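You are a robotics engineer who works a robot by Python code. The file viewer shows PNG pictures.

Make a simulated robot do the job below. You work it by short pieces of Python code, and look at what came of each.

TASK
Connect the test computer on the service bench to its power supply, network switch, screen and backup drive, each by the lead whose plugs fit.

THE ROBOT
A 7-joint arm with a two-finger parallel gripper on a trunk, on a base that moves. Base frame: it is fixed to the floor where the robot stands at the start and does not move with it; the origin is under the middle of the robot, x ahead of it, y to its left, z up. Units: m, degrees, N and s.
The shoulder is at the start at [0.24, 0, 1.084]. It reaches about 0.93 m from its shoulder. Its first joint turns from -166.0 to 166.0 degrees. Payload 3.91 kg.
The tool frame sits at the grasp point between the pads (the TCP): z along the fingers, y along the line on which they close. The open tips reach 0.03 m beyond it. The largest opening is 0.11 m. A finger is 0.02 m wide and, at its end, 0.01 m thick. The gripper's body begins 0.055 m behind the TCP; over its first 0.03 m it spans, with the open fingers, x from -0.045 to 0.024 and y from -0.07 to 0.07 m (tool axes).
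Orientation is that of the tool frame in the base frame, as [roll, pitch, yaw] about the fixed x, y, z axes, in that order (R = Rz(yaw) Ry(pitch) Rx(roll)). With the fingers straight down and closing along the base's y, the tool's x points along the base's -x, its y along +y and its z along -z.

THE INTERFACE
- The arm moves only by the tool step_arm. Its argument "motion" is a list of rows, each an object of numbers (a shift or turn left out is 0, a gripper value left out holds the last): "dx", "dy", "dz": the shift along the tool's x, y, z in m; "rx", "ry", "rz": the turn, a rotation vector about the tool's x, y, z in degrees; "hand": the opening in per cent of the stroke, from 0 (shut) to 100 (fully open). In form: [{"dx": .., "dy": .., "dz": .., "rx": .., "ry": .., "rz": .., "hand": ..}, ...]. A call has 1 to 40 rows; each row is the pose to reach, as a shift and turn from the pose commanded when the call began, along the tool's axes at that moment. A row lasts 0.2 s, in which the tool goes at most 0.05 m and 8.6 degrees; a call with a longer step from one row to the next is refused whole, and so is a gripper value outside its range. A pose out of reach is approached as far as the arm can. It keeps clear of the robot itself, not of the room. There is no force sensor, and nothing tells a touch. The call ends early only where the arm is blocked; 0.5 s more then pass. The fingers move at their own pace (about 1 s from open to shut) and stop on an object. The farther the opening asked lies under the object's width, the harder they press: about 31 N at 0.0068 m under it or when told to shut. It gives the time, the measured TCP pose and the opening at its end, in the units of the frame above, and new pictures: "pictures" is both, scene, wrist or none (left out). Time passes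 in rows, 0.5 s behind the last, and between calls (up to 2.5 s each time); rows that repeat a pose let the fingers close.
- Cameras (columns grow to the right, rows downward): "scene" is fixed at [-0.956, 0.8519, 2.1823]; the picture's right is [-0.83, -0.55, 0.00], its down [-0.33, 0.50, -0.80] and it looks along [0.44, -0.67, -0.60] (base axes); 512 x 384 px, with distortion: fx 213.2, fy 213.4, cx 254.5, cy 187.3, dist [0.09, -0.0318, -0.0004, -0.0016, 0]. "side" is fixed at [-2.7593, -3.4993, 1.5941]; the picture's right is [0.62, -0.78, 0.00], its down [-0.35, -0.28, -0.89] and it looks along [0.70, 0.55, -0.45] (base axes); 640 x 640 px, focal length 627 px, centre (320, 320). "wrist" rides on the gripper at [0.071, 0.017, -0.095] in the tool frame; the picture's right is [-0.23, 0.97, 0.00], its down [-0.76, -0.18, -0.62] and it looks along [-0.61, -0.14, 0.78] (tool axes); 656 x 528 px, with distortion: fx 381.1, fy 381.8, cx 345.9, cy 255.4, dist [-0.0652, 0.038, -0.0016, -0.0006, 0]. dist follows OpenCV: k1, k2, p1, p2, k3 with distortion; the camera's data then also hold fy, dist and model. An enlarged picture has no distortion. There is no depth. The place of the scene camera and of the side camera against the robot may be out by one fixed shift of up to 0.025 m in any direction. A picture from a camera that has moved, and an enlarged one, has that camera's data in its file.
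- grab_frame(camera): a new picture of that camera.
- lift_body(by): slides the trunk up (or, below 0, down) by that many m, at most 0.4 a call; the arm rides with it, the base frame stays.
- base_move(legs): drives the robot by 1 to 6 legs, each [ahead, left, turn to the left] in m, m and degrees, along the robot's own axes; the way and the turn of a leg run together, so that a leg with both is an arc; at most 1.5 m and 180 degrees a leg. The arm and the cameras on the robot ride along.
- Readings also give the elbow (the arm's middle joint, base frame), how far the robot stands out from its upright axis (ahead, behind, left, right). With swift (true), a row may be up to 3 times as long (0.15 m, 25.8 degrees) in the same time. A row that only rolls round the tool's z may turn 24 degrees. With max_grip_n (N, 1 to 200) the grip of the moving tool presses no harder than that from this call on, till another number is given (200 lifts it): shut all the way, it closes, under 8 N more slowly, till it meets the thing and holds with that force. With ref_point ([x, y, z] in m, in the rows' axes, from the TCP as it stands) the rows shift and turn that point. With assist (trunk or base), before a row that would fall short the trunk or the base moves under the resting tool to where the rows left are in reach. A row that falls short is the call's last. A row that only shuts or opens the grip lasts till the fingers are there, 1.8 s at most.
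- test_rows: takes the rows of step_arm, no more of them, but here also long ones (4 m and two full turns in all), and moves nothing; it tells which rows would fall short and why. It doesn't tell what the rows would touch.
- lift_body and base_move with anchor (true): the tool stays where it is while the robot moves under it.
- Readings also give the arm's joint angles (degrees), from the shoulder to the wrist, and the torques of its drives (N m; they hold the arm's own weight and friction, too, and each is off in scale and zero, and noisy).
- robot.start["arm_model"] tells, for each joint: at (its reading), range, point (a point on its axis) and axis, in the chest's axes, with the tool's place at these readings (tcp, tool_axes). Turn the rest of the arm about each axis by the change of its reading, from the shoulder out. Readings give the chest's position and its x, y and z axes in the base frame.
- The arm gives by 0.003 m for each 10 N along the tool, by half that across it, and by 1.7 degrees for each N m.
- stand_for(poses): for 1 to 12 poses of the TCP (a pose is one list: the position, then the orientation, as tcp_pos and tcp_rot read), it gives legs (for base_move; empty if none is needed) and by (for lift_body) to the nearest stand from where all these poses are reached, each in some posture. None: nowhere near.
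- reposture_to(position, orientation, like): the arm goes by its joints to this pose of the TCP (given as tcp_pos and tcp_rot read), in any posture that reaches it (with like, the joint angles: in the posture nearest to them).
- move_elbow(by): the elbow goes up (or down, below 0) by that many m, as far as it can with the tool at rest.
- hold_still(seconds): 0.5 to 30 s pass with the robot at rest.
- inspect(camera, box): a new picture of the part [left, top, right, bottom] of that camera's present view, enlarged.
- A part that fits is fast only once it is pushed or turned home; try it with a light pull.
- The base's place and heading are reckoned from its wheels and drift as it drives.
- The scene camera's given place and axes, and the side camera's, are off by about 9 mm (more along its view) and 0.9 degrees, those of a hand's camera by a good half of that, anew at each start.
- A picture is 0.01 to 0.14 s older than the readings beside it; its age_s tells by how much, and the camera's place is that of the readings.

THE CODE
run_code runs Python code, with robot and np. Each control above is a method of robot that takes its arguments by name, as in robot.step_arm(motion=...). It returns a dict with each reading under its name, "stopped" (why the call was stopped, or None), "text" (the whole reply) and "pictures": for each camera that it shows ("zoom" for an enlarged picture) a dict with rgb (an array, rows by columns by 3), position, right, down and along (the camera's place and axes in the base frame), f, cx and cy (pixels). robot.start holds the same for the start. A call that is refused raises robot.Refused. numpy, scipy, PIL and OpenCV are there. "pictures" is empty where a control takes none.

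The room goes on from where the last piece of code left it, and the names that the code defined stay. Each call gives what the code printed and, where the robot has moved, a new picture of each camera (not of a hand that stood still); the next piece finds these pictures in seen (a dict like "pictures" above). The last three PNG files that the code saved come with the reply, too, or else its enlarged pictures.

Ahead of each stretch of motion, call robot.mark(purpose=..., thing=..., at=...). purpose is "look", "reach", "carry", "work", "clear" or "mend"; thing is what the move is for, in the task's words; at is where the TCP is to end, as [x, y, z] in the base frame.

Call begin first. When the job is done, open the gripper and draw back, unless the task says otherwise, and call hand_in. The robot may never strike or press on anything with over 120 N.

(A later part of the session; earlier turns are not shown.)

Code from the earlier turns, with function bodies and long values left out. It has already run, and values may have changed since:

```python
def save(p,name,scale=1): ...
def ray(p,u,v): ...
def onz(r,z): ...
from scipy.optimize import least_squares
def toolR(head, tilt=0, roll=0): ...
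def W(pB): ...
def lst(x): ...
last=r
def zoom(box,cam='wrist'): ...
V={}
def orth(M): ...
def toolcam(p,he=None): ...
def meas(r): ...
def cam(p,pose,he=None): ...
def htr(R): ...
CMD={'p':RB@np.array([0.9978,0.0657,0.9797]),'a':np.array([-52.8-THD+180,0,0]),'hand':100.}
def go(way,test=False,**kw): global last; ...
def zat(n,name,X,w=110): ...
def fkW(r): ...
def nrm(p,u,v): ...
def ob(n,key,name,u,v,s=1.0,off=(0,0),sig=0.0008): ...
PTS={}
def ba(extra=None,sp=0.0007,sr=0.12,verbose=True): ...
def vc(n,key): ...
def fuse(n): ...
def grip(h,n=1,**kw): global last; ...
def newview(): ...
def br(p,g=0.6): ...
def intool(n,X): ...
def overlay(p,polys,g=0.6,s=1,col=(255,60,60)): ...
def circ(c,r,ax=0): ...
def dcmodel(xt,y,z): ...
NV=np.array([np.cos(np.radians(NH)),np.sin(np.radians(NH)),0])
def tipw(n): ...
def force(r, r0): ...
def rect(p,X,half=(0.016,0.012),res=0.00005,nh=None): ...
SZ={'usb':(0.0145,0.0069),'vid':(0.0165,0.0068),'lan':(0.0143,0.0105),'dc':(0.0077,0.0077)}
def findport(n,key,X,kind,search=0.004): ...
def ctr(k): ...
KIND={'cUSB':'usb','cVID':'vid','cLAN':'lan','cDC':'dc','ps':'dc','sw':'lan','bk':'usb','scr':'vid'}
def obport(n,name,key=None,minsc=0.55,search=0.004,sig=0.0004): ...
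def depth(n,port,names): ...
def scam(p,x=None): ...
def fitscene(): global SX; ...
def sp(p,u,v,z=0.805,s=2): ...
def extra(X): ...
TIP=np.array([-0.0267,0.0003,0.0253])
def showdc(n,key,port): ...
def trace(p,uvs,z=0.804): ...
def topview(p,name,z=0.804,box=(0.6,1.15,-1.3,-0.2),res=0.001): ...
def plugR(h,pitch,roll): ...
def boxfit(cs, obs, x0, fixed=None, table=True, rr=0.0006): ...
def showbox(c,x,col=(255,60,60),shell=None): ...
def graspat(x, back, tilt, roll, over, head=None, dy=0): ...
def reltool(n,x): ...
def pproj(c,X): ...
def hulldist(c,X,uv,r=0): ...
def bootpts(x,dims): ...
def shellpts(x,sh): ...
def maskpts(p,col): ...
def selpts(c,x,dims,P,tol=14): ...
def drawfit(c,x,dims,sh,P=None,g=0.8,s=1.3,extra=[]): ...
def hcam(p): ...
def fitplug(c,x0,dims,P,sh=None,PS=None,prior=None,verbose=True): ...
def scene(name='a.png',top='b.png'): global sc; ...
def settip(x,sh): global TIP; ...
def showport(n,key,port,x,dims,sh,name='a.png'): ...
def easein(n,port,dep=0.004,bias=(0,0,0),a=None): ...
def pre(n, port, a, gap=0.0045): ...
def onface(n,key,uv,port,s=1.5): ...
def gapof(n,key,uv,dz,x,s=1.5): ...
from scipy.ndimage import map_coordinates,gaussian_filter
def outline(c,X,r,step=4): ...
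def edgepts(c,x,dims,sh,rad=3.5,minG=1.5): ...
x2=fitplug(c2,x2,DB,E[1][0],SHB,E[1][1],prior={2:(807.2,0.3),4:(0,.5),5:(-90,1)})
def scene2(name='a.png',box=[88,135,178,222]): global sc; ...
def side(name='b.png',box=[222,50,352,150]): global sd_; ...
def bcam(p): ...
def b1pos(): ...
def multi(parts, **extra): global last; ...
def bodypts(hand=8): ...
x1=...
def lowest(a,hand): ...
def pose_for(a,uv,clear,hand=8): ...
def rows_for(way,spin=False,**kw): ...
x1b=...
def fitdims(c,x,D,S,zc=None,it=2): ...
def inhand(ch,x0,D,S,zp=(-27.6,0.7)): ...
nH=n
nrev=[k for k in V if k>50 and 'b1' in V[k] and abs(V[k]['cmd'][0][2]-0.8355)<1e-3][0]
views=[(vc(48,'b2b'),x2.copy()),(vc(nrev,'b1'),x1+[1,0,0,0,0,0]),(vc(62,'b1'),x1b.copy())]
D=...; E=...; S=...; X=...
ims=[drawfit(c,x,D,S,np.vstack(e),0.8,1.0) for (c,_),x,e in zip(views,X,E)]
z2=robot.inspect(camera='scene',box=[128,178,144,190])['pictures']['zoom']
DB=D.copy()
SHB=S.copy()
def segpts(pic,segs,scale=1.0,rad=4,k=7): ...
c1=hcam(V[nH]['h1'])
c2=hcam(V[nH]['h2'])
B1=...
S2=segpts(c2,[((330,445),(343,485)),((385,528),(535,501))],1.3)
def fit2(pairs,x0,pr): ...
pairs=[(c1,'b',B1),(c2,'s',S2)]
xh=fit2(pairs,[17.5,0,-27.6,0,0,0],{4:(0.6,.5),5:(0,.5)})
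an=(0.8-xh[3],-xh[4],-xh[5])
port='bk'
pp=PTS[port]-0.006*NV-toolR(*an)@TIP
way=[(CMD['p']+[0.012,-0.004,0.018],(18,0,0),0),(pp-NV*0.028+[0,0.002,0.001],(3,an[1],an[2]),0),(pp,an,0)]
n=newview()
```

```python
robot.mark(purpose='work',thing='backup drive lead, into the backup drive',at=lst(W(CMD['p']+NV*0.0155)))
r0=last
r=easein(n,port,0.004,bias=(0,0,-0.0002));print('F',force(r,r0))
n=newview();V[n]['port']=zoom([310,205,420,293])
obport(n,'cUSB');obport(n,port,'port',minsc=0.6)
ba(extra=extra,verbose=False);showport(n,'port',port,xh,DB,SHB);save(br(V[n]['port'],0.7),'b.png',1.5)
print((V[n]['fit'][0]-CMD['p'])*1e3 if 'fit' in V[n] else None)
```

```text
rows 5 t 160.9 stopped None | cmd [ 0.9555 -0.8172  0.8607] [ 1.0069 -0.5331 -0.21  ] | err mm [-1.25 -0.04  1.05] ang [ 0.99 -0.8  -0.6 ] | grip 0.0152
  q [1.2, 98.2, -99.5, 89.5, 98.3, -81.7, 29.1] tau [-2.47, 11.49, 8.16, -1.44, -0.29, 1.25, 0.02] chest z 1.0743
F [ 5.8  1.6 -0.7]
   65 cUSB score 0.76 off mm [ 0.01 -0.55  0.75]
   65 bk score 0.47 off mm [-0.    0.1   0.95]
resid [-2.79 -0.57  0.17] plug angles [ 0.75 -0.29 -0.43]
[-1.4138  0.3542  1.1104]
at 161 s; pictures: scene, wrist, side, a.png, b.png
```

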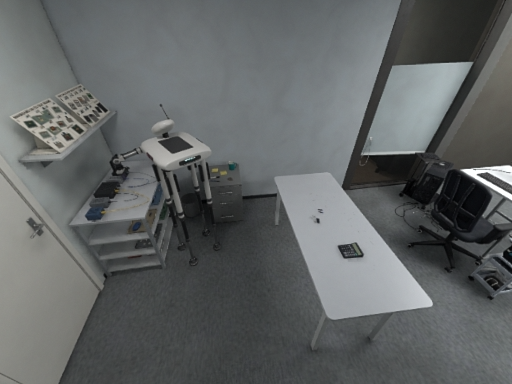

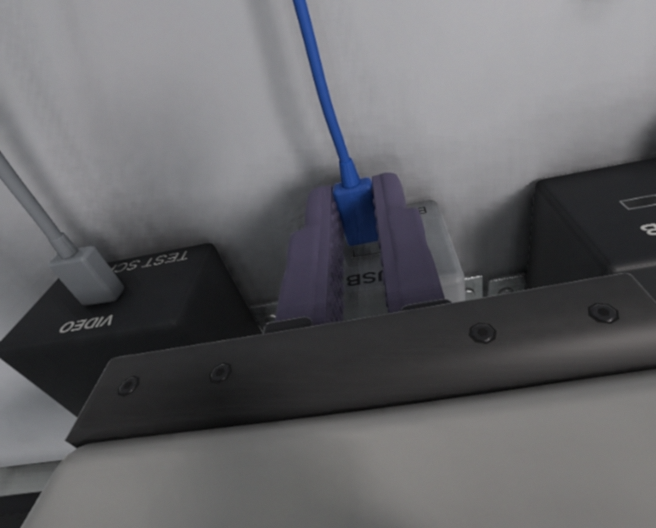

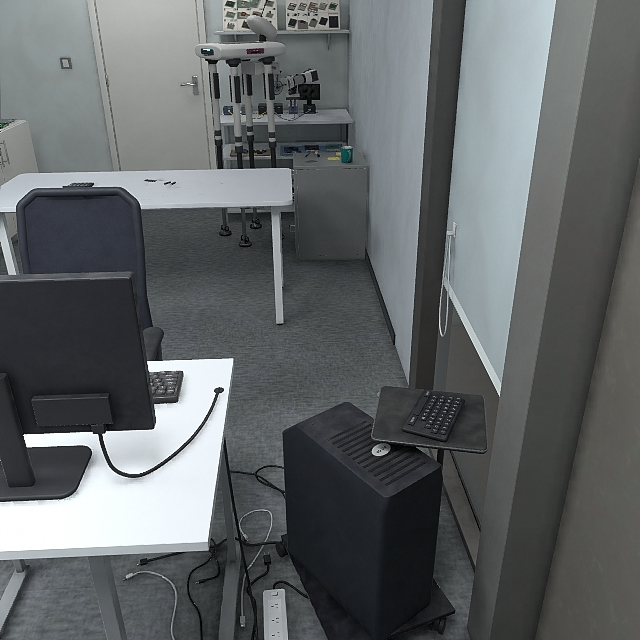

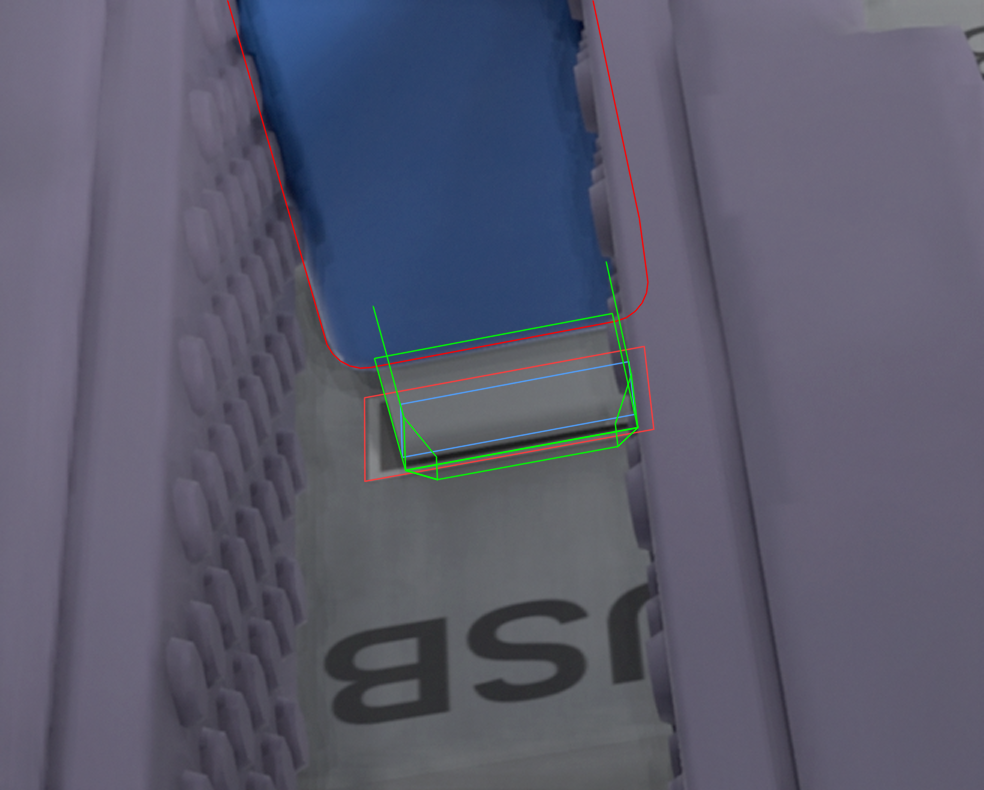

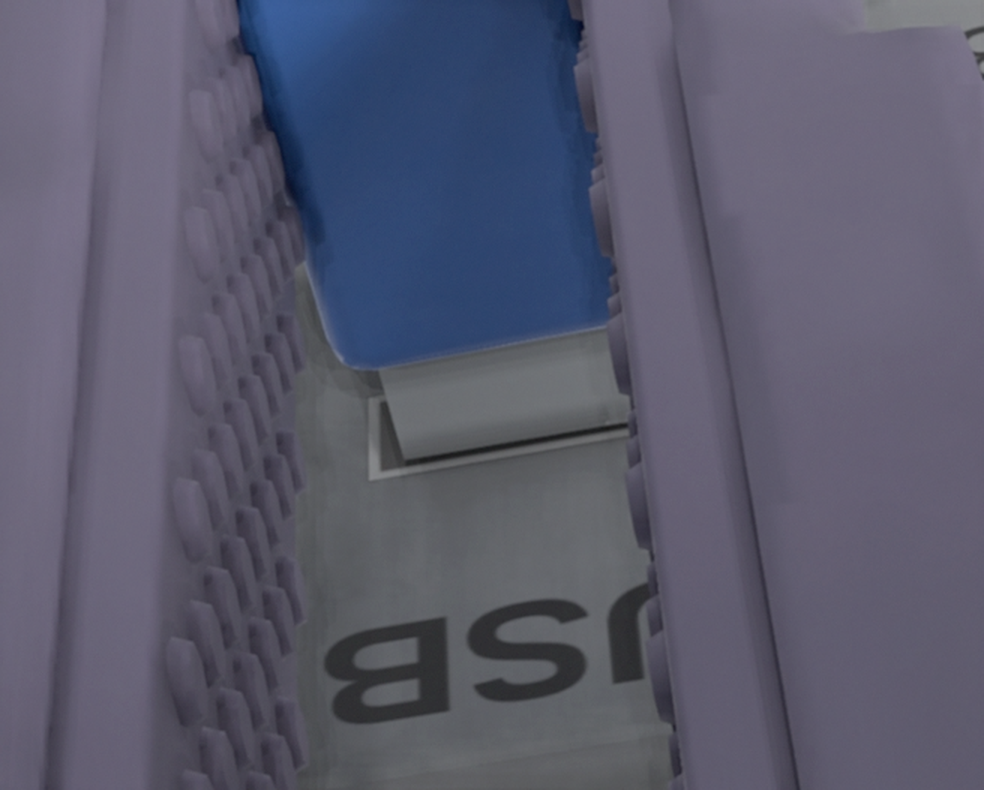

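```python
pA=CMD['p']+[0,-0.0007,0.0004]
r=go([(pA+NV*0.002,None,0),(pA+NV*0.0093,None,0)],vmax=0.003);print('F',force(r,r0))
n=newview();V[n]['port']=zoom([310,205,420,293]);depth(n,port,['cUSB'])
showport(n,'port',port,xh,DB,SHB);save(br(V[n]['port'],0.7),'b.png',1.5)
z2=robot.inspect(camera='scene',box=[118,174,134,186])['pictures']['zoom'];save(z2,'c.png',2)
```

```text
rows 5 t 162.1 stopped None | cmd [ 0.9648 -0.8177  0.8611] [ 1.0069 -0.5331 -0.21  ] | err mm [-3.54 -0.41  0.35] ang [ 0.99 -1.1  -0.1 ] | grip 0.0152
  q [0.1, 98.7, -100.0, 87.4, 99.6, -81.6, 27.8] tau [-0.79, 12.83, 8.55, -3.92, -1.65, 1.82, 0.07] chest z 1.0717
F [10.9 -2.6 -0.7]
   66 cUSB score 0.72 off mm [ 0.01 -0.7   0.3 ]
view 66 depth mm 9.52 resid [-9.52 -0.13  0.68] fit-cmd [-3.86  0.24  0.33]
resid [-9.52 -0.13  0.68] plug angles [ 0.79 -0.52  0.01]
at 162 s; pictures: scene, wrist, side, a.png, b.png, c.png
```

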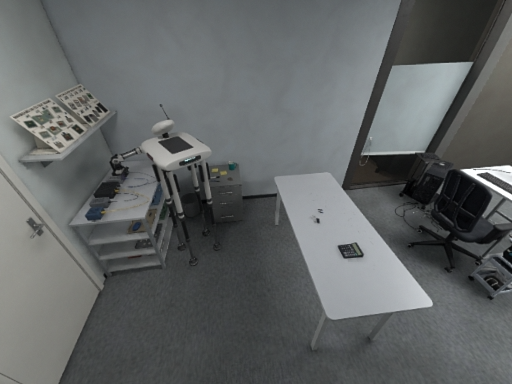

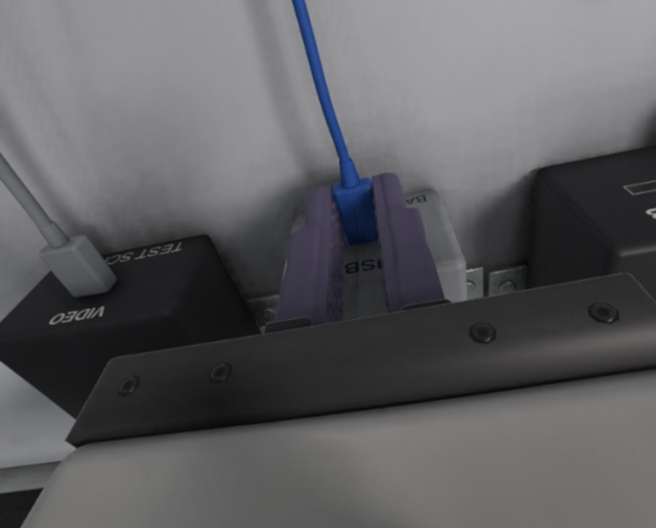

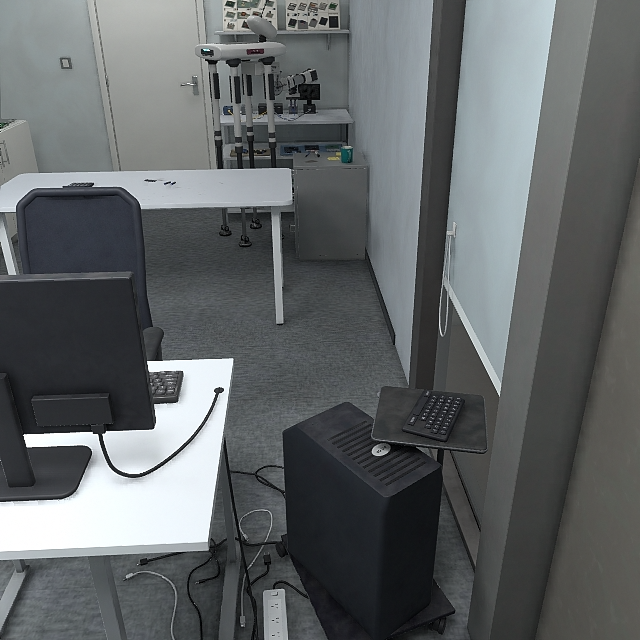

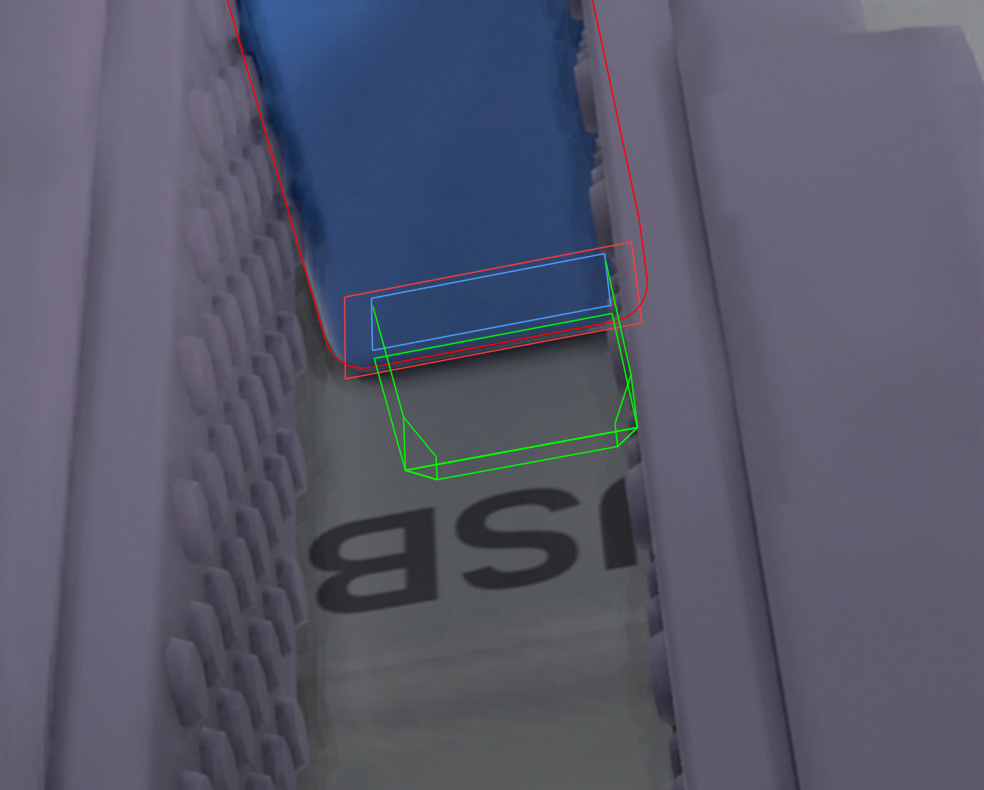

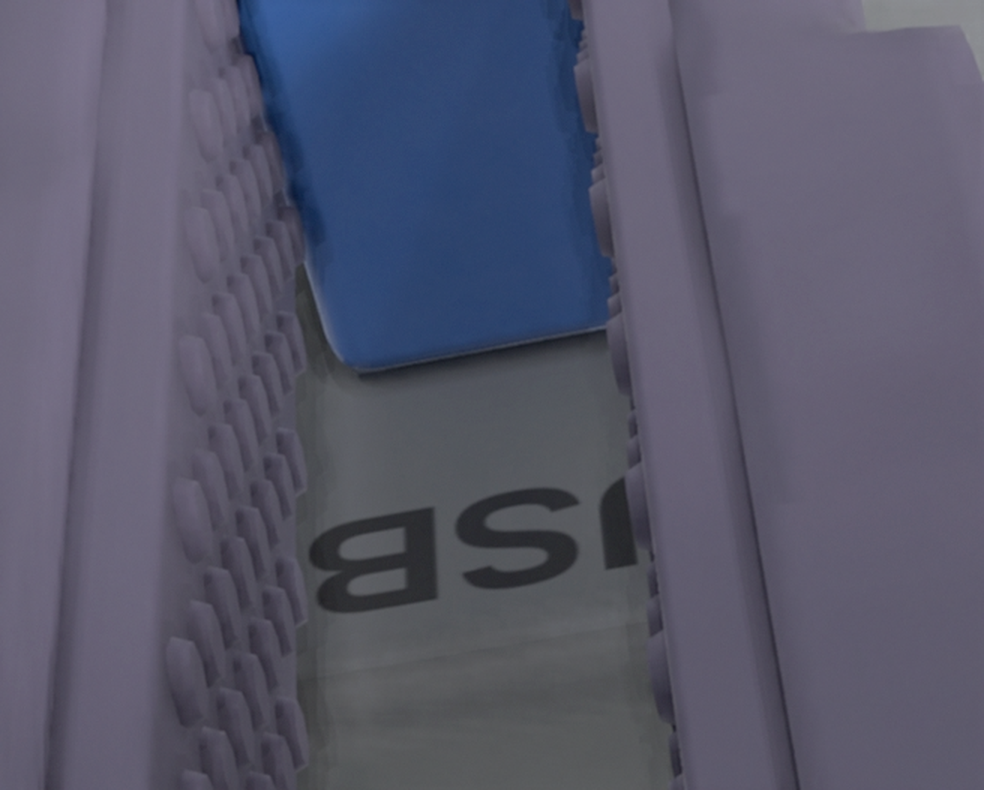

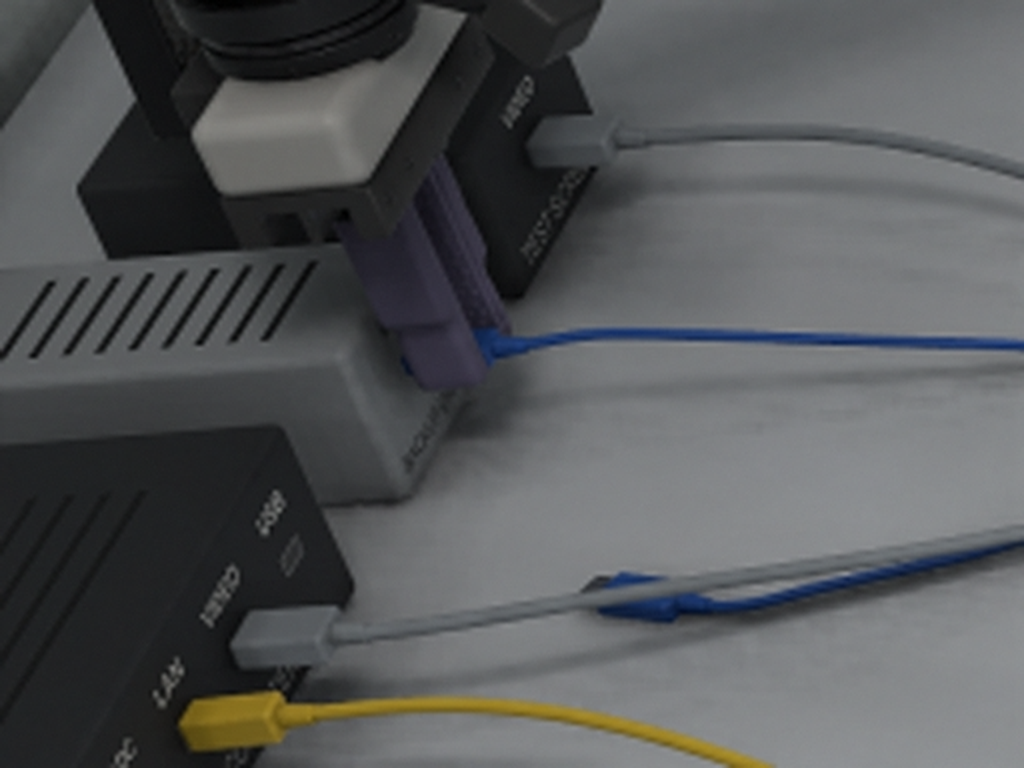

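```python
r=go([(CMD['p']-NV*0.0056,None,0)],vmax=0.004);print('F',force(r,r0))
n=newview();V[n]['port']=zoom([310,205,420,293]);depth(n,port,['cUSB'])
save(br(V[n]['port'],0.7),'b.png',1.5)
V[n]['b2']=zoom([546,0,656,88]);save(br(V[n]['b2'],0.7),'a.png',1.2)
side('c.png',[262,95,307,129])
```

```text
rows 3 t 162.9 stopped None | cmd [ 0.9592 -0.8178  0.8611] [ 1.0069 -0.5331 -0.21  ] | err mm [ 1.63 -0.22  0.05] ang [ 0.89 -0.2  -0.2 ] | grip 0.0152
  q [0.8, 98.7, -99.8, 88.6, 99.0, -80.8, 28.4] tau [0.78, 11.78, 6.95, -0.08, 0.4, -0.21, 0.11] chest z 1.0726
F [-1.7  0.3  1.3]
   67 cUSB score 0.72 off mm [ 0.01 -0.45  1.1 ]
view 67 depth mm 9.45 resid [-9.45  0.03  0.39] fit-cmd [1.3  0.21 0.27]
at 163 s; pictures: scene, wrist, side, b.png, a.png, c.png
```

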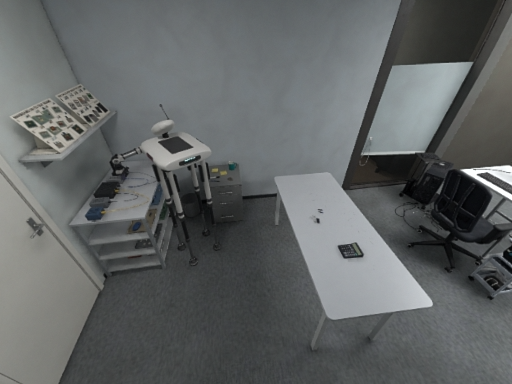

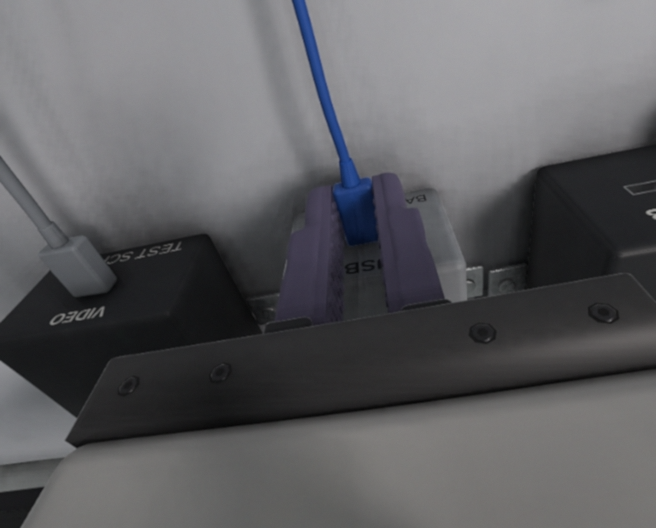

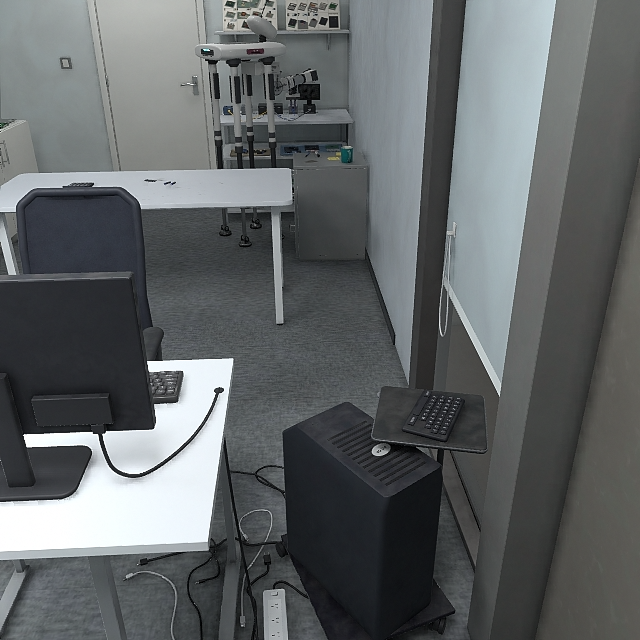

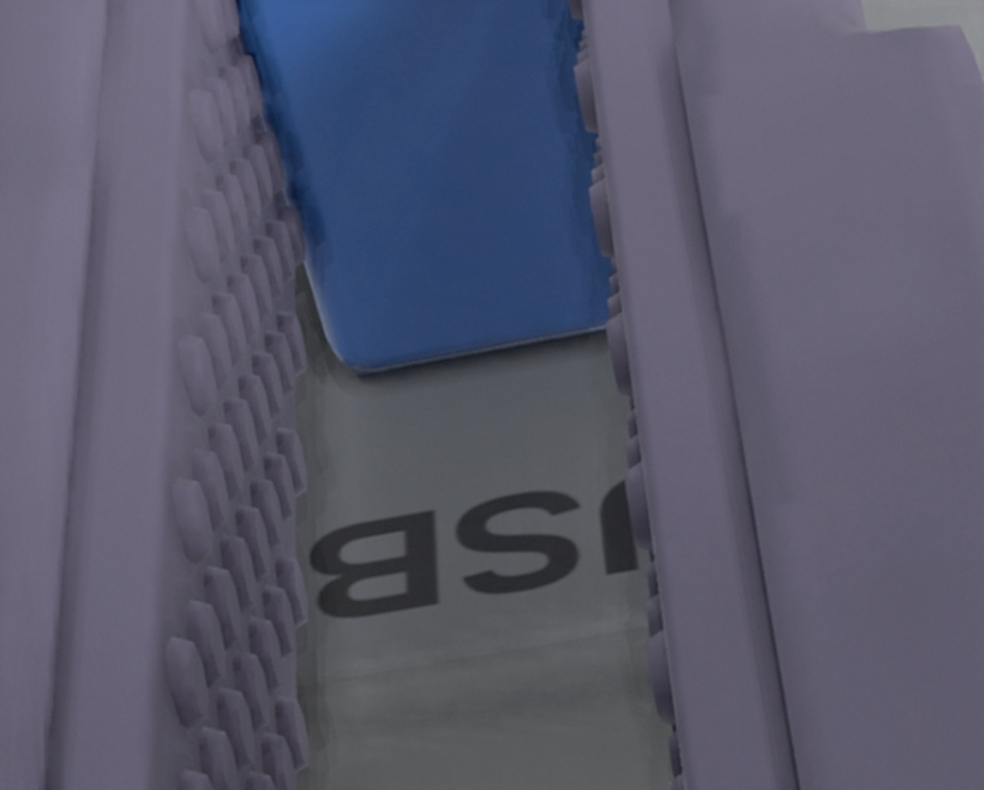

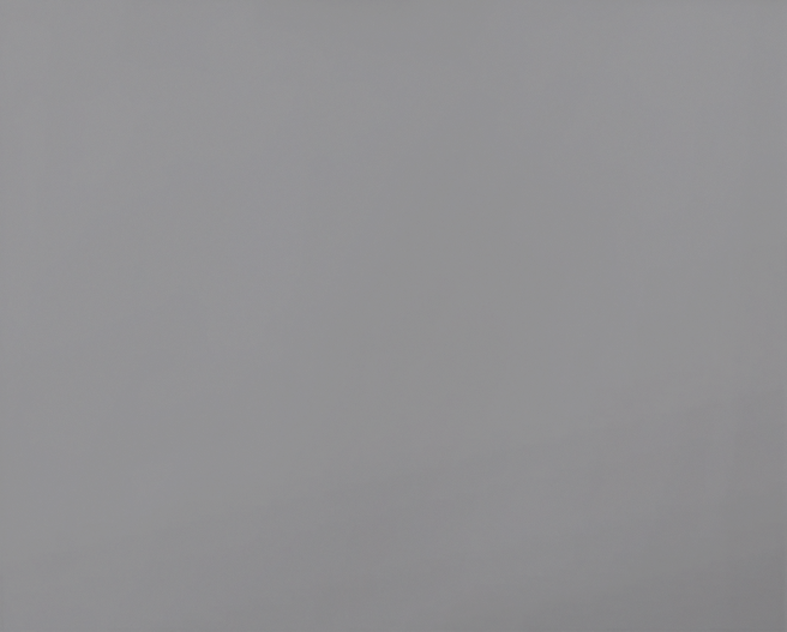

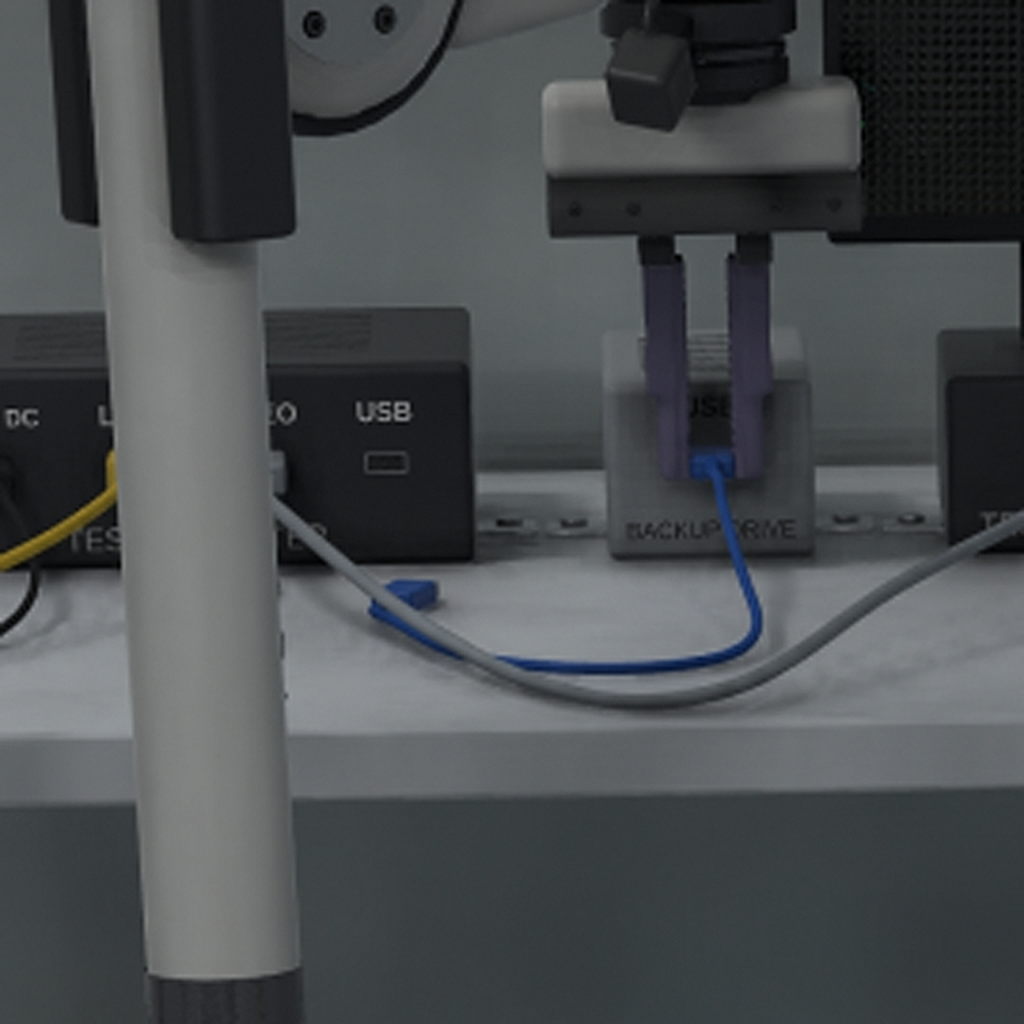

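```python
tp=sp(z2,588,586,0.803);rr=sp(z2,678,606,0.803);print(tp,rr,np.degrees(np.arctan2(*(tp-rr)[1::-1])))
print('tip in wrist view 64',onz(ray(vc(64,'full'),602,10),0.804))
hd=-20.;C2=rr+0.011*np.array([np.cos(np.radians(hd)),np.sin(np.radians(hd)),0])
ph=np.r_[C2[:2],0.872]
robot.mark(purpose='clear',thing='backup drive lead, plug in the backup drive',at=lst(W(CMD['p']+[-0.005,0,0.025])))
r=go([(CMD['p']+NV*0.0014,None,21)],hold=1)
p_=CMD['p'].copy();print(r['grip_width'])
if r['grip_width']>0.021:
    robot.mark(purpose='reach',thing='backup drive lead, plug for the computer',at=lst(W(np.r_[C2[:2],0.831])))
    r=go([(p_+[-0.004,0,0.02],(0,0,0),21),((p_+ph)/2+[0,0,0.022],(-10,0,0),21),(ph,(hd,0,0),21)],vmax=0.028)
n=newview();save(br(V[n]['full'],0.8),'a.png',1.4)
zat(n,'b2',C2,w=150);save(br(V[n]['b2'],0.8),'b.png',1.4);print(n)
```

```text
[ 0.9005 -0.7172  0.803 ] [ 0.8673 -0.7016  0.803 ] -25.218358779061003
tip in wrist view 64 [ 0.8998 -0.7146  0.804 ]
rows 3 t 164.1 stopped None | cmd [ 0.9606 -0.8178  0.8611] [ 1.0069 -0.5331 -0.21  ] | err mm [ 1.1  -0.46 -0.05] ang [ 0.89 -0.1  -0.1 ] | grip 0.0231
  q [0.8, 98.6, -99.8, 88.4, 98.8, -80.7, 28.4] tau [0.35, 11.44, 6.68, -0.2, 0.21, -0.07, 0.06] chest z 1.0726
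0.0231
rows 8 t 166.1 stopped None | cmd [ 0.8777 -0.7054  0.872 ] [-20.   0.   0.] | err mm [ 1.09  0.6  -0.7 ] ang [-19.71   0.4    0.1 ] | grip 0.0231
  q [1.2, 102.6, -99.0, 111.5, 98.4, -77.0, 71.2] tau [0.19, 9.39, 6.6, -0.92, 0.26, -0.02, 0.1] chest z 1.0774
68
at 166 s; pictures: scene, wrist, side, a.png, b.png
```

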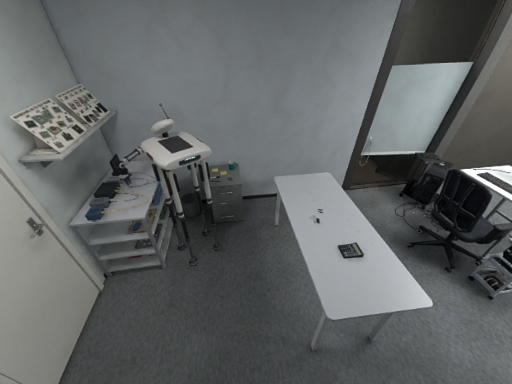

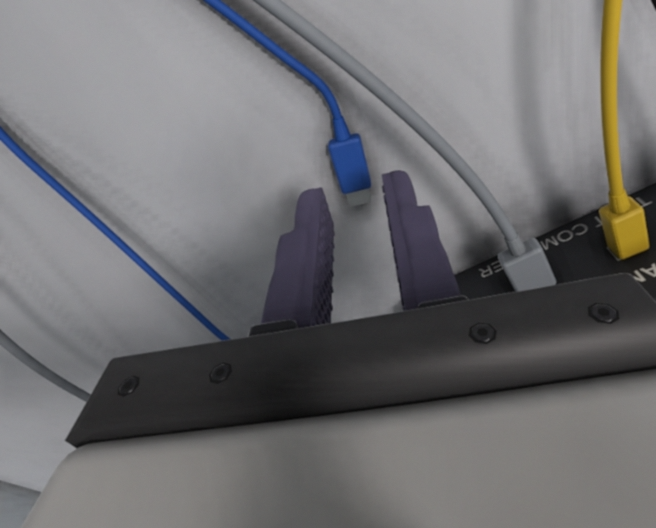

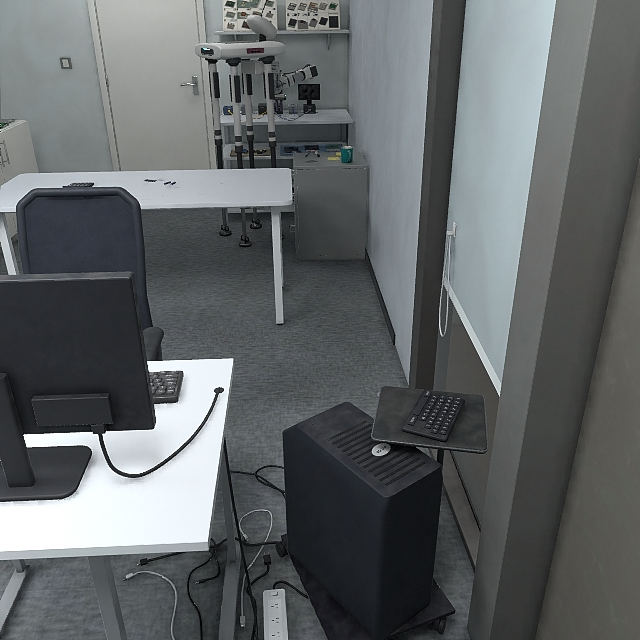

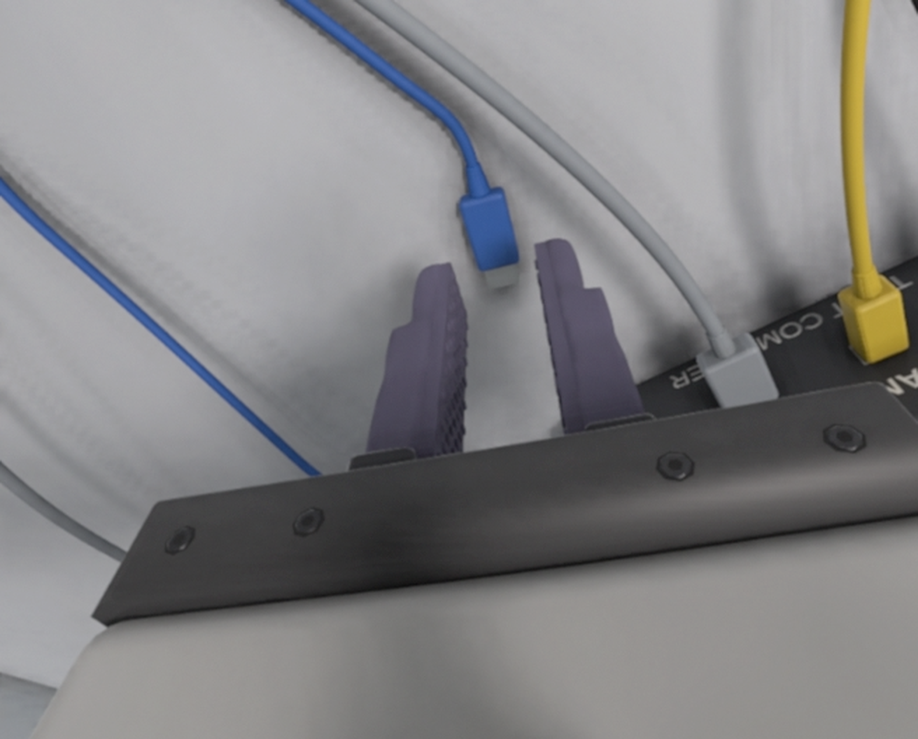

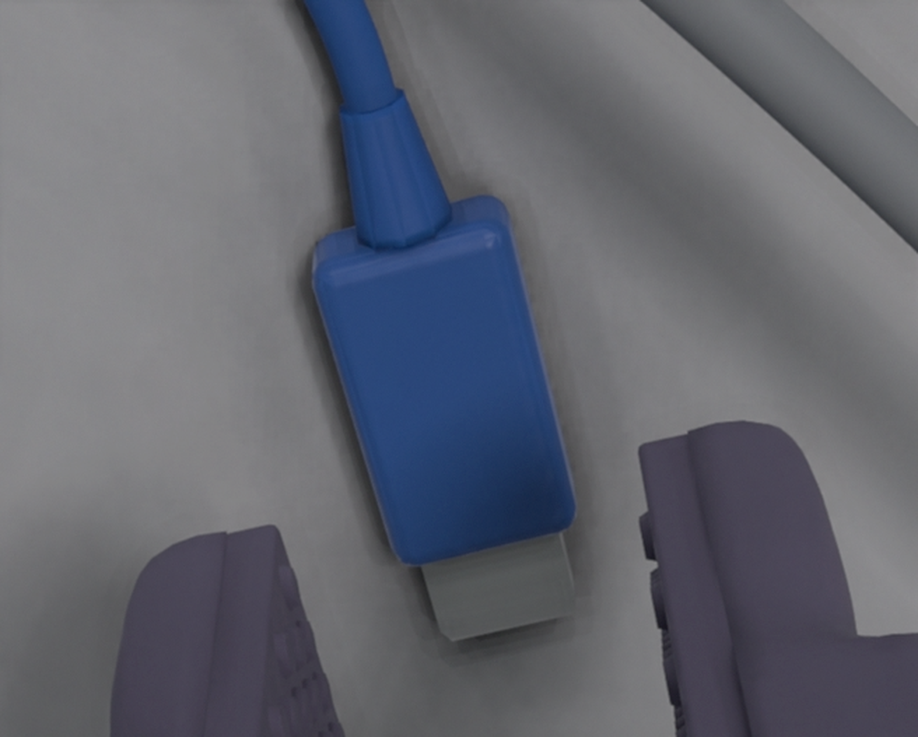

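```python
c=vc(n,'b2');f0=onz(ray(c,490/1.4,548/1.4),0.806);xb=np.r_[f0[:2]*1e3,803.3,-18,0,0]
P=maskpts(c,'b')
for tol in(25,8): xb=fitplug(c,xb,DB,selpts(c,xb,DB,P,tol=tol),prior={2:(803.3,.7),4:(0,.5),5:(0,1)})
for it in range(2):
    Pb,Ps=edgepts(c,xb,DB,SHB,rad=3);xb=fitplug(c,xb,DB,Pb,SHB,Ps,prior={2:(803.3,1.5),4:(0,2),5:(0,2)})
save(drawfit(c,xb,DB,SHB,np.vstack([Pb,Ps]),0.8,1.4),'a.png')
for uv in((400,108),(450,155),(490,205)): print('grey',onz(ray(vc(n,'full'),*uv),0.825))
off=V[n]['pose'][0]-CMD['p'];print(off*1e3,htr(V[n]['pose'][1]))
```

```text
fit [ 891.71 -711.37  801.81  -18.6    -0.12   -0.63] sd [0.22 0.13 0.46 0.21 0.5  0.78] n 203 rms 0.48
fit [ 891.71 -711.37  801.81  -18.6    -0.12   -0.63] sd [0.22 0.12 0.46 0.21 0.5  0.78] n 204 rms 0.48
fit [ 891.13 -711.12  803.28  -18.31    0.17   -0.1 ] sd [0.24 0.13 0.47 0.15 0.55 0.82] n 160 rms 0.73
fit [ 891.01 -711.06  803.51  -18.32    0.12   -0.42] sd [0.23 0.13 0.47 0.15 0.55 0.81] n 164 rms 0.75
grey [ 0.8596 -0.672   0.825 ]
grey [ 0.8887 -0.6633  0.825 ]
grey [ 0.9222 -0.6574  0.825 ]
[ 0.2633  0.8162 -1.8013] [-19.6914   0.3479   0.0669]
at 166 s; pictures: a.png
```

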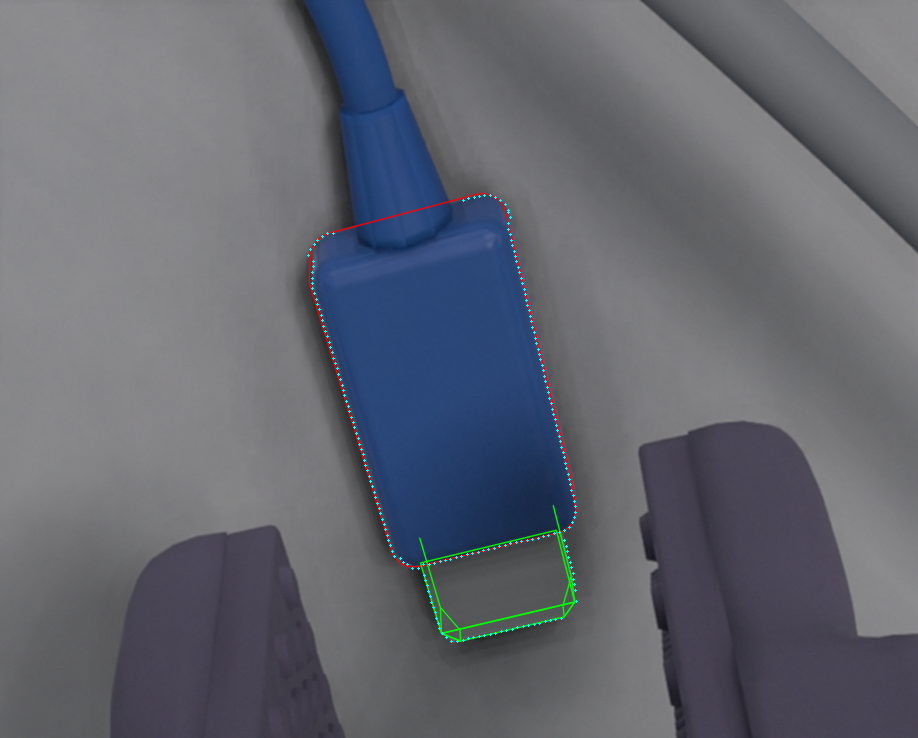

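```python
C2=xb[:3]*1e-3-plugR(*xb[3:])[:,0]*0.0165
pg=np.r_[C2[:2]-off[:2],0.8316];ag=(xb[3]-0.3,0,0);print(pg,ag)
r0=last
r=multi([([(pg+[0,0,0.013],ag,21),(pg,ag,21)],dict(vmax=0.013))]);print(force(r,r0))
r=grip(0)
n=newview();nH=n
V[n]['h1']=zoom([300,160,410,248]);V[n]['h2']=zoom([310,190,420,278])
save(np.hstack([br(V[n]['h1'],0.6),br(V[n]['h2'],0.6)]),'b.png',1.3);print(reltool(n,xb))
```

```text
[ 0.8751 -0.7067  0.8316] (np.float64(-18.616387682250377), 0, 0)
rows 5 t 167.5 stopped None | cmd [ 0.8751 -0.7067  0.8316] [-18.6164   0.       0.    ] | err mm [1.06 1.04 0.7 ] ang [-18.61   0.3    0.1 ] | grip 0.0231
  q [0.6, 100.3, -102.8, 111.6, 94.9, -74.3, 70.9] tau [0.92, 9.04, 6.47, -0.83, 0.07, 0.02, 0.06] chest z 1.0725
[ 0.7 -0.5 -1.1]
t 168.5 grip 0.0147 None err [1.22 0.76 0.5 ] [-18.61   0.3    0.1 ] tau [0.04, 10.18, 6.66, -0.21, 0.21, -0.03, 0.06]
(array([-15.6047,  -0.049 ,  27.8902]), array([ 0.3585, -0.1642, -0.4484]))
at 169 s; pictures: scene, wrist, side, b.png
```

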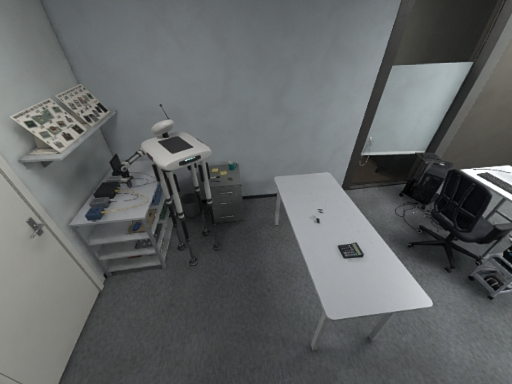

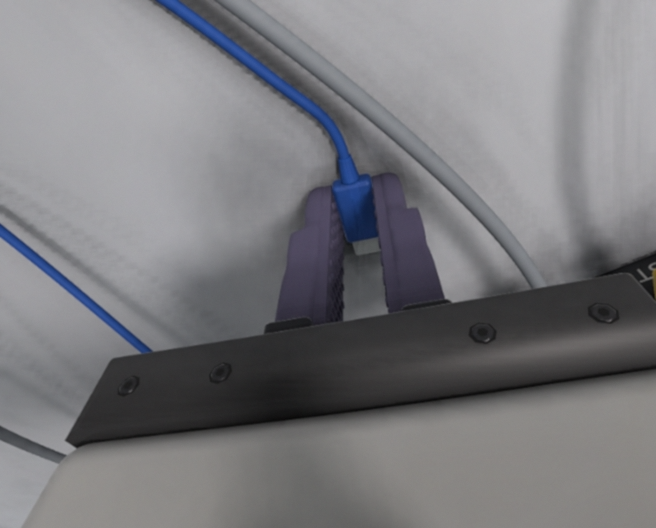

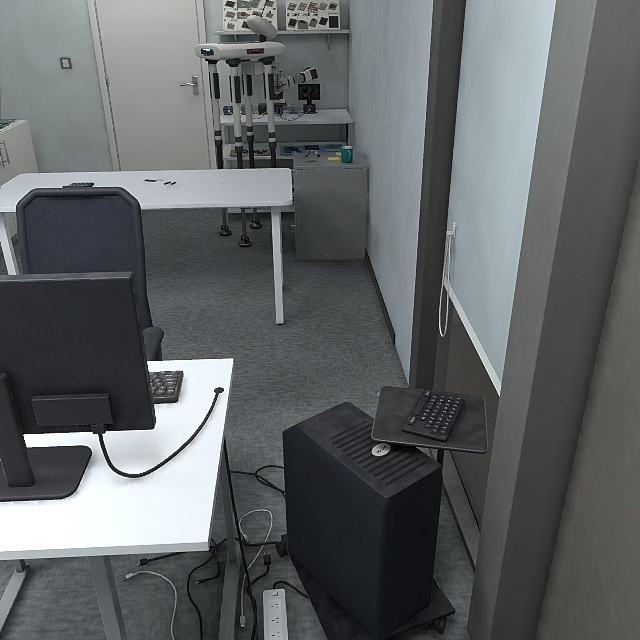

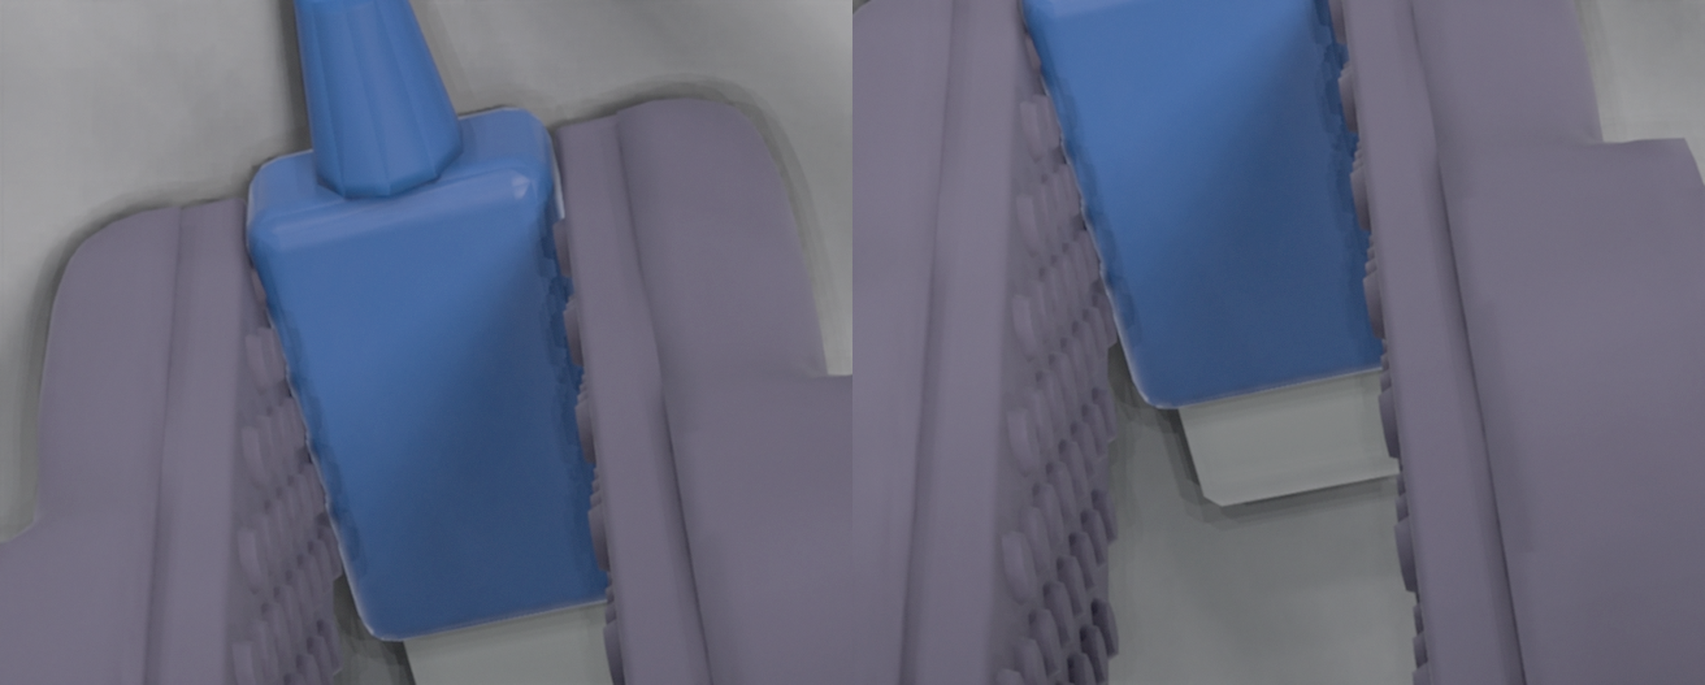

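```python
c1=hcam(V[nH]['h1']);c2=hcam(V[nH]['h2'])
B1=segpts(c1,[((280,157),(306,151)),((468,115),(503,108)),((549,148),(553,180)),((249,195),(248,225)),((415,635),(590,603)),((340,560),(358,608))],1.3)
S2=segpts(c2,[((329,415),(346,475)),((382,503),(535,475))],1.3)
pairs=[(c1,'b',B1),(c2,'s',S2)]
fit2(pairs,[16,0,-27.3,0,0,0],{5:(0,.5)})
xh=fit2(pairs,[16,0,-27.3,0,0,0],{4:(-0.1,.5),5:(0,.5)})
save(np.hstack([drawfit(c1,xh,DB,SHB,B1,0.7,1.3),drawfit(c2,xh,DB,SHB,S2,0.7,1.3)]),'b.png')
assert abs(xh[2]+27.3)<1.5 and abs(xh[4])<2 and abs(xh[3])<1.5
settip(xh,SHB);an=(0.8-xh[3],-xh[4],-xh[5]);port='cUSB'
pp=PTS[port]-0.006*NV-toolR(*an)@TIP;print(pp,an)
way=[(CMD['p']+[0.007,-0.002,0.018],(-14,0,0),0),(pp-NV*0.022+[0,-0.001,0.0],(-1,an[1],an[2]),0),(pp,an,0)]
robot.mark(purpose='carry',thing='backup drive lead, plug for the computer',at=lst(W(pp)))
r=go(way,vmax=0.016)
n=newview();V[n]['port']=zoom([310,205,420,293]);print(n)
obport(n,port,'port')
ba(extra=extra,verbose=False);showport(n,'port',port,xh,DB,SHB)
print(PTS[port],(V[n]['fit'][0]-CMD['p'])*1e3)
scene2('c.png',[105,160,160,205])
```

```text
[ 16.26   0.17 -27.43   0.11  -0.06   0.04] sd [0.24 0.06 0.34 0.12 0.41 0.41] cost 7.2 tip [ 25.32   0.19 -27.44]
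[ 16.25   0.18 -27.42   0.11  -0.07   0.04] sd [0.2  0.05 0.29 0.12 0.32 0.41] cost 7.2 tip [ 25.31   0.19 -27.43]
[ 0.9456 -0.7017  0.8623] (np.float64(0.6920481992736274), np.float64(0.07342631285833136), np.float64(-0.039687560272871875))
rows 8 t 170.5 stopped None | cmd [ 0.9456 -0.7017  0.8623] [ 0.692   0.0734 -0.0397] | err mm [0.52 0.32 0.1 ] ang [0.59 0.4  0.  ] | grip 0.0147
  q [-6.9, 99.2, -99.4, 96.5, 97.9, -79.4, 44.5] tau [-0.07, 11.1, 6.84, -0.66, 0.16, 0.01, 0.02] chest z 1.0753
70
   70 cUSB score 0.81 off mm [-0.01  0.65  0.2 ]
resid [ 5.05 -0.06 -0.07] plug angles [0.71 0.36 0.01]
[ 0.9769 -0.7011  0.8349] [ 0.7705  0.2293 -0.0657]
at 171 s; pictures: scene, wrist, side, b.png, a.png, c.png
```

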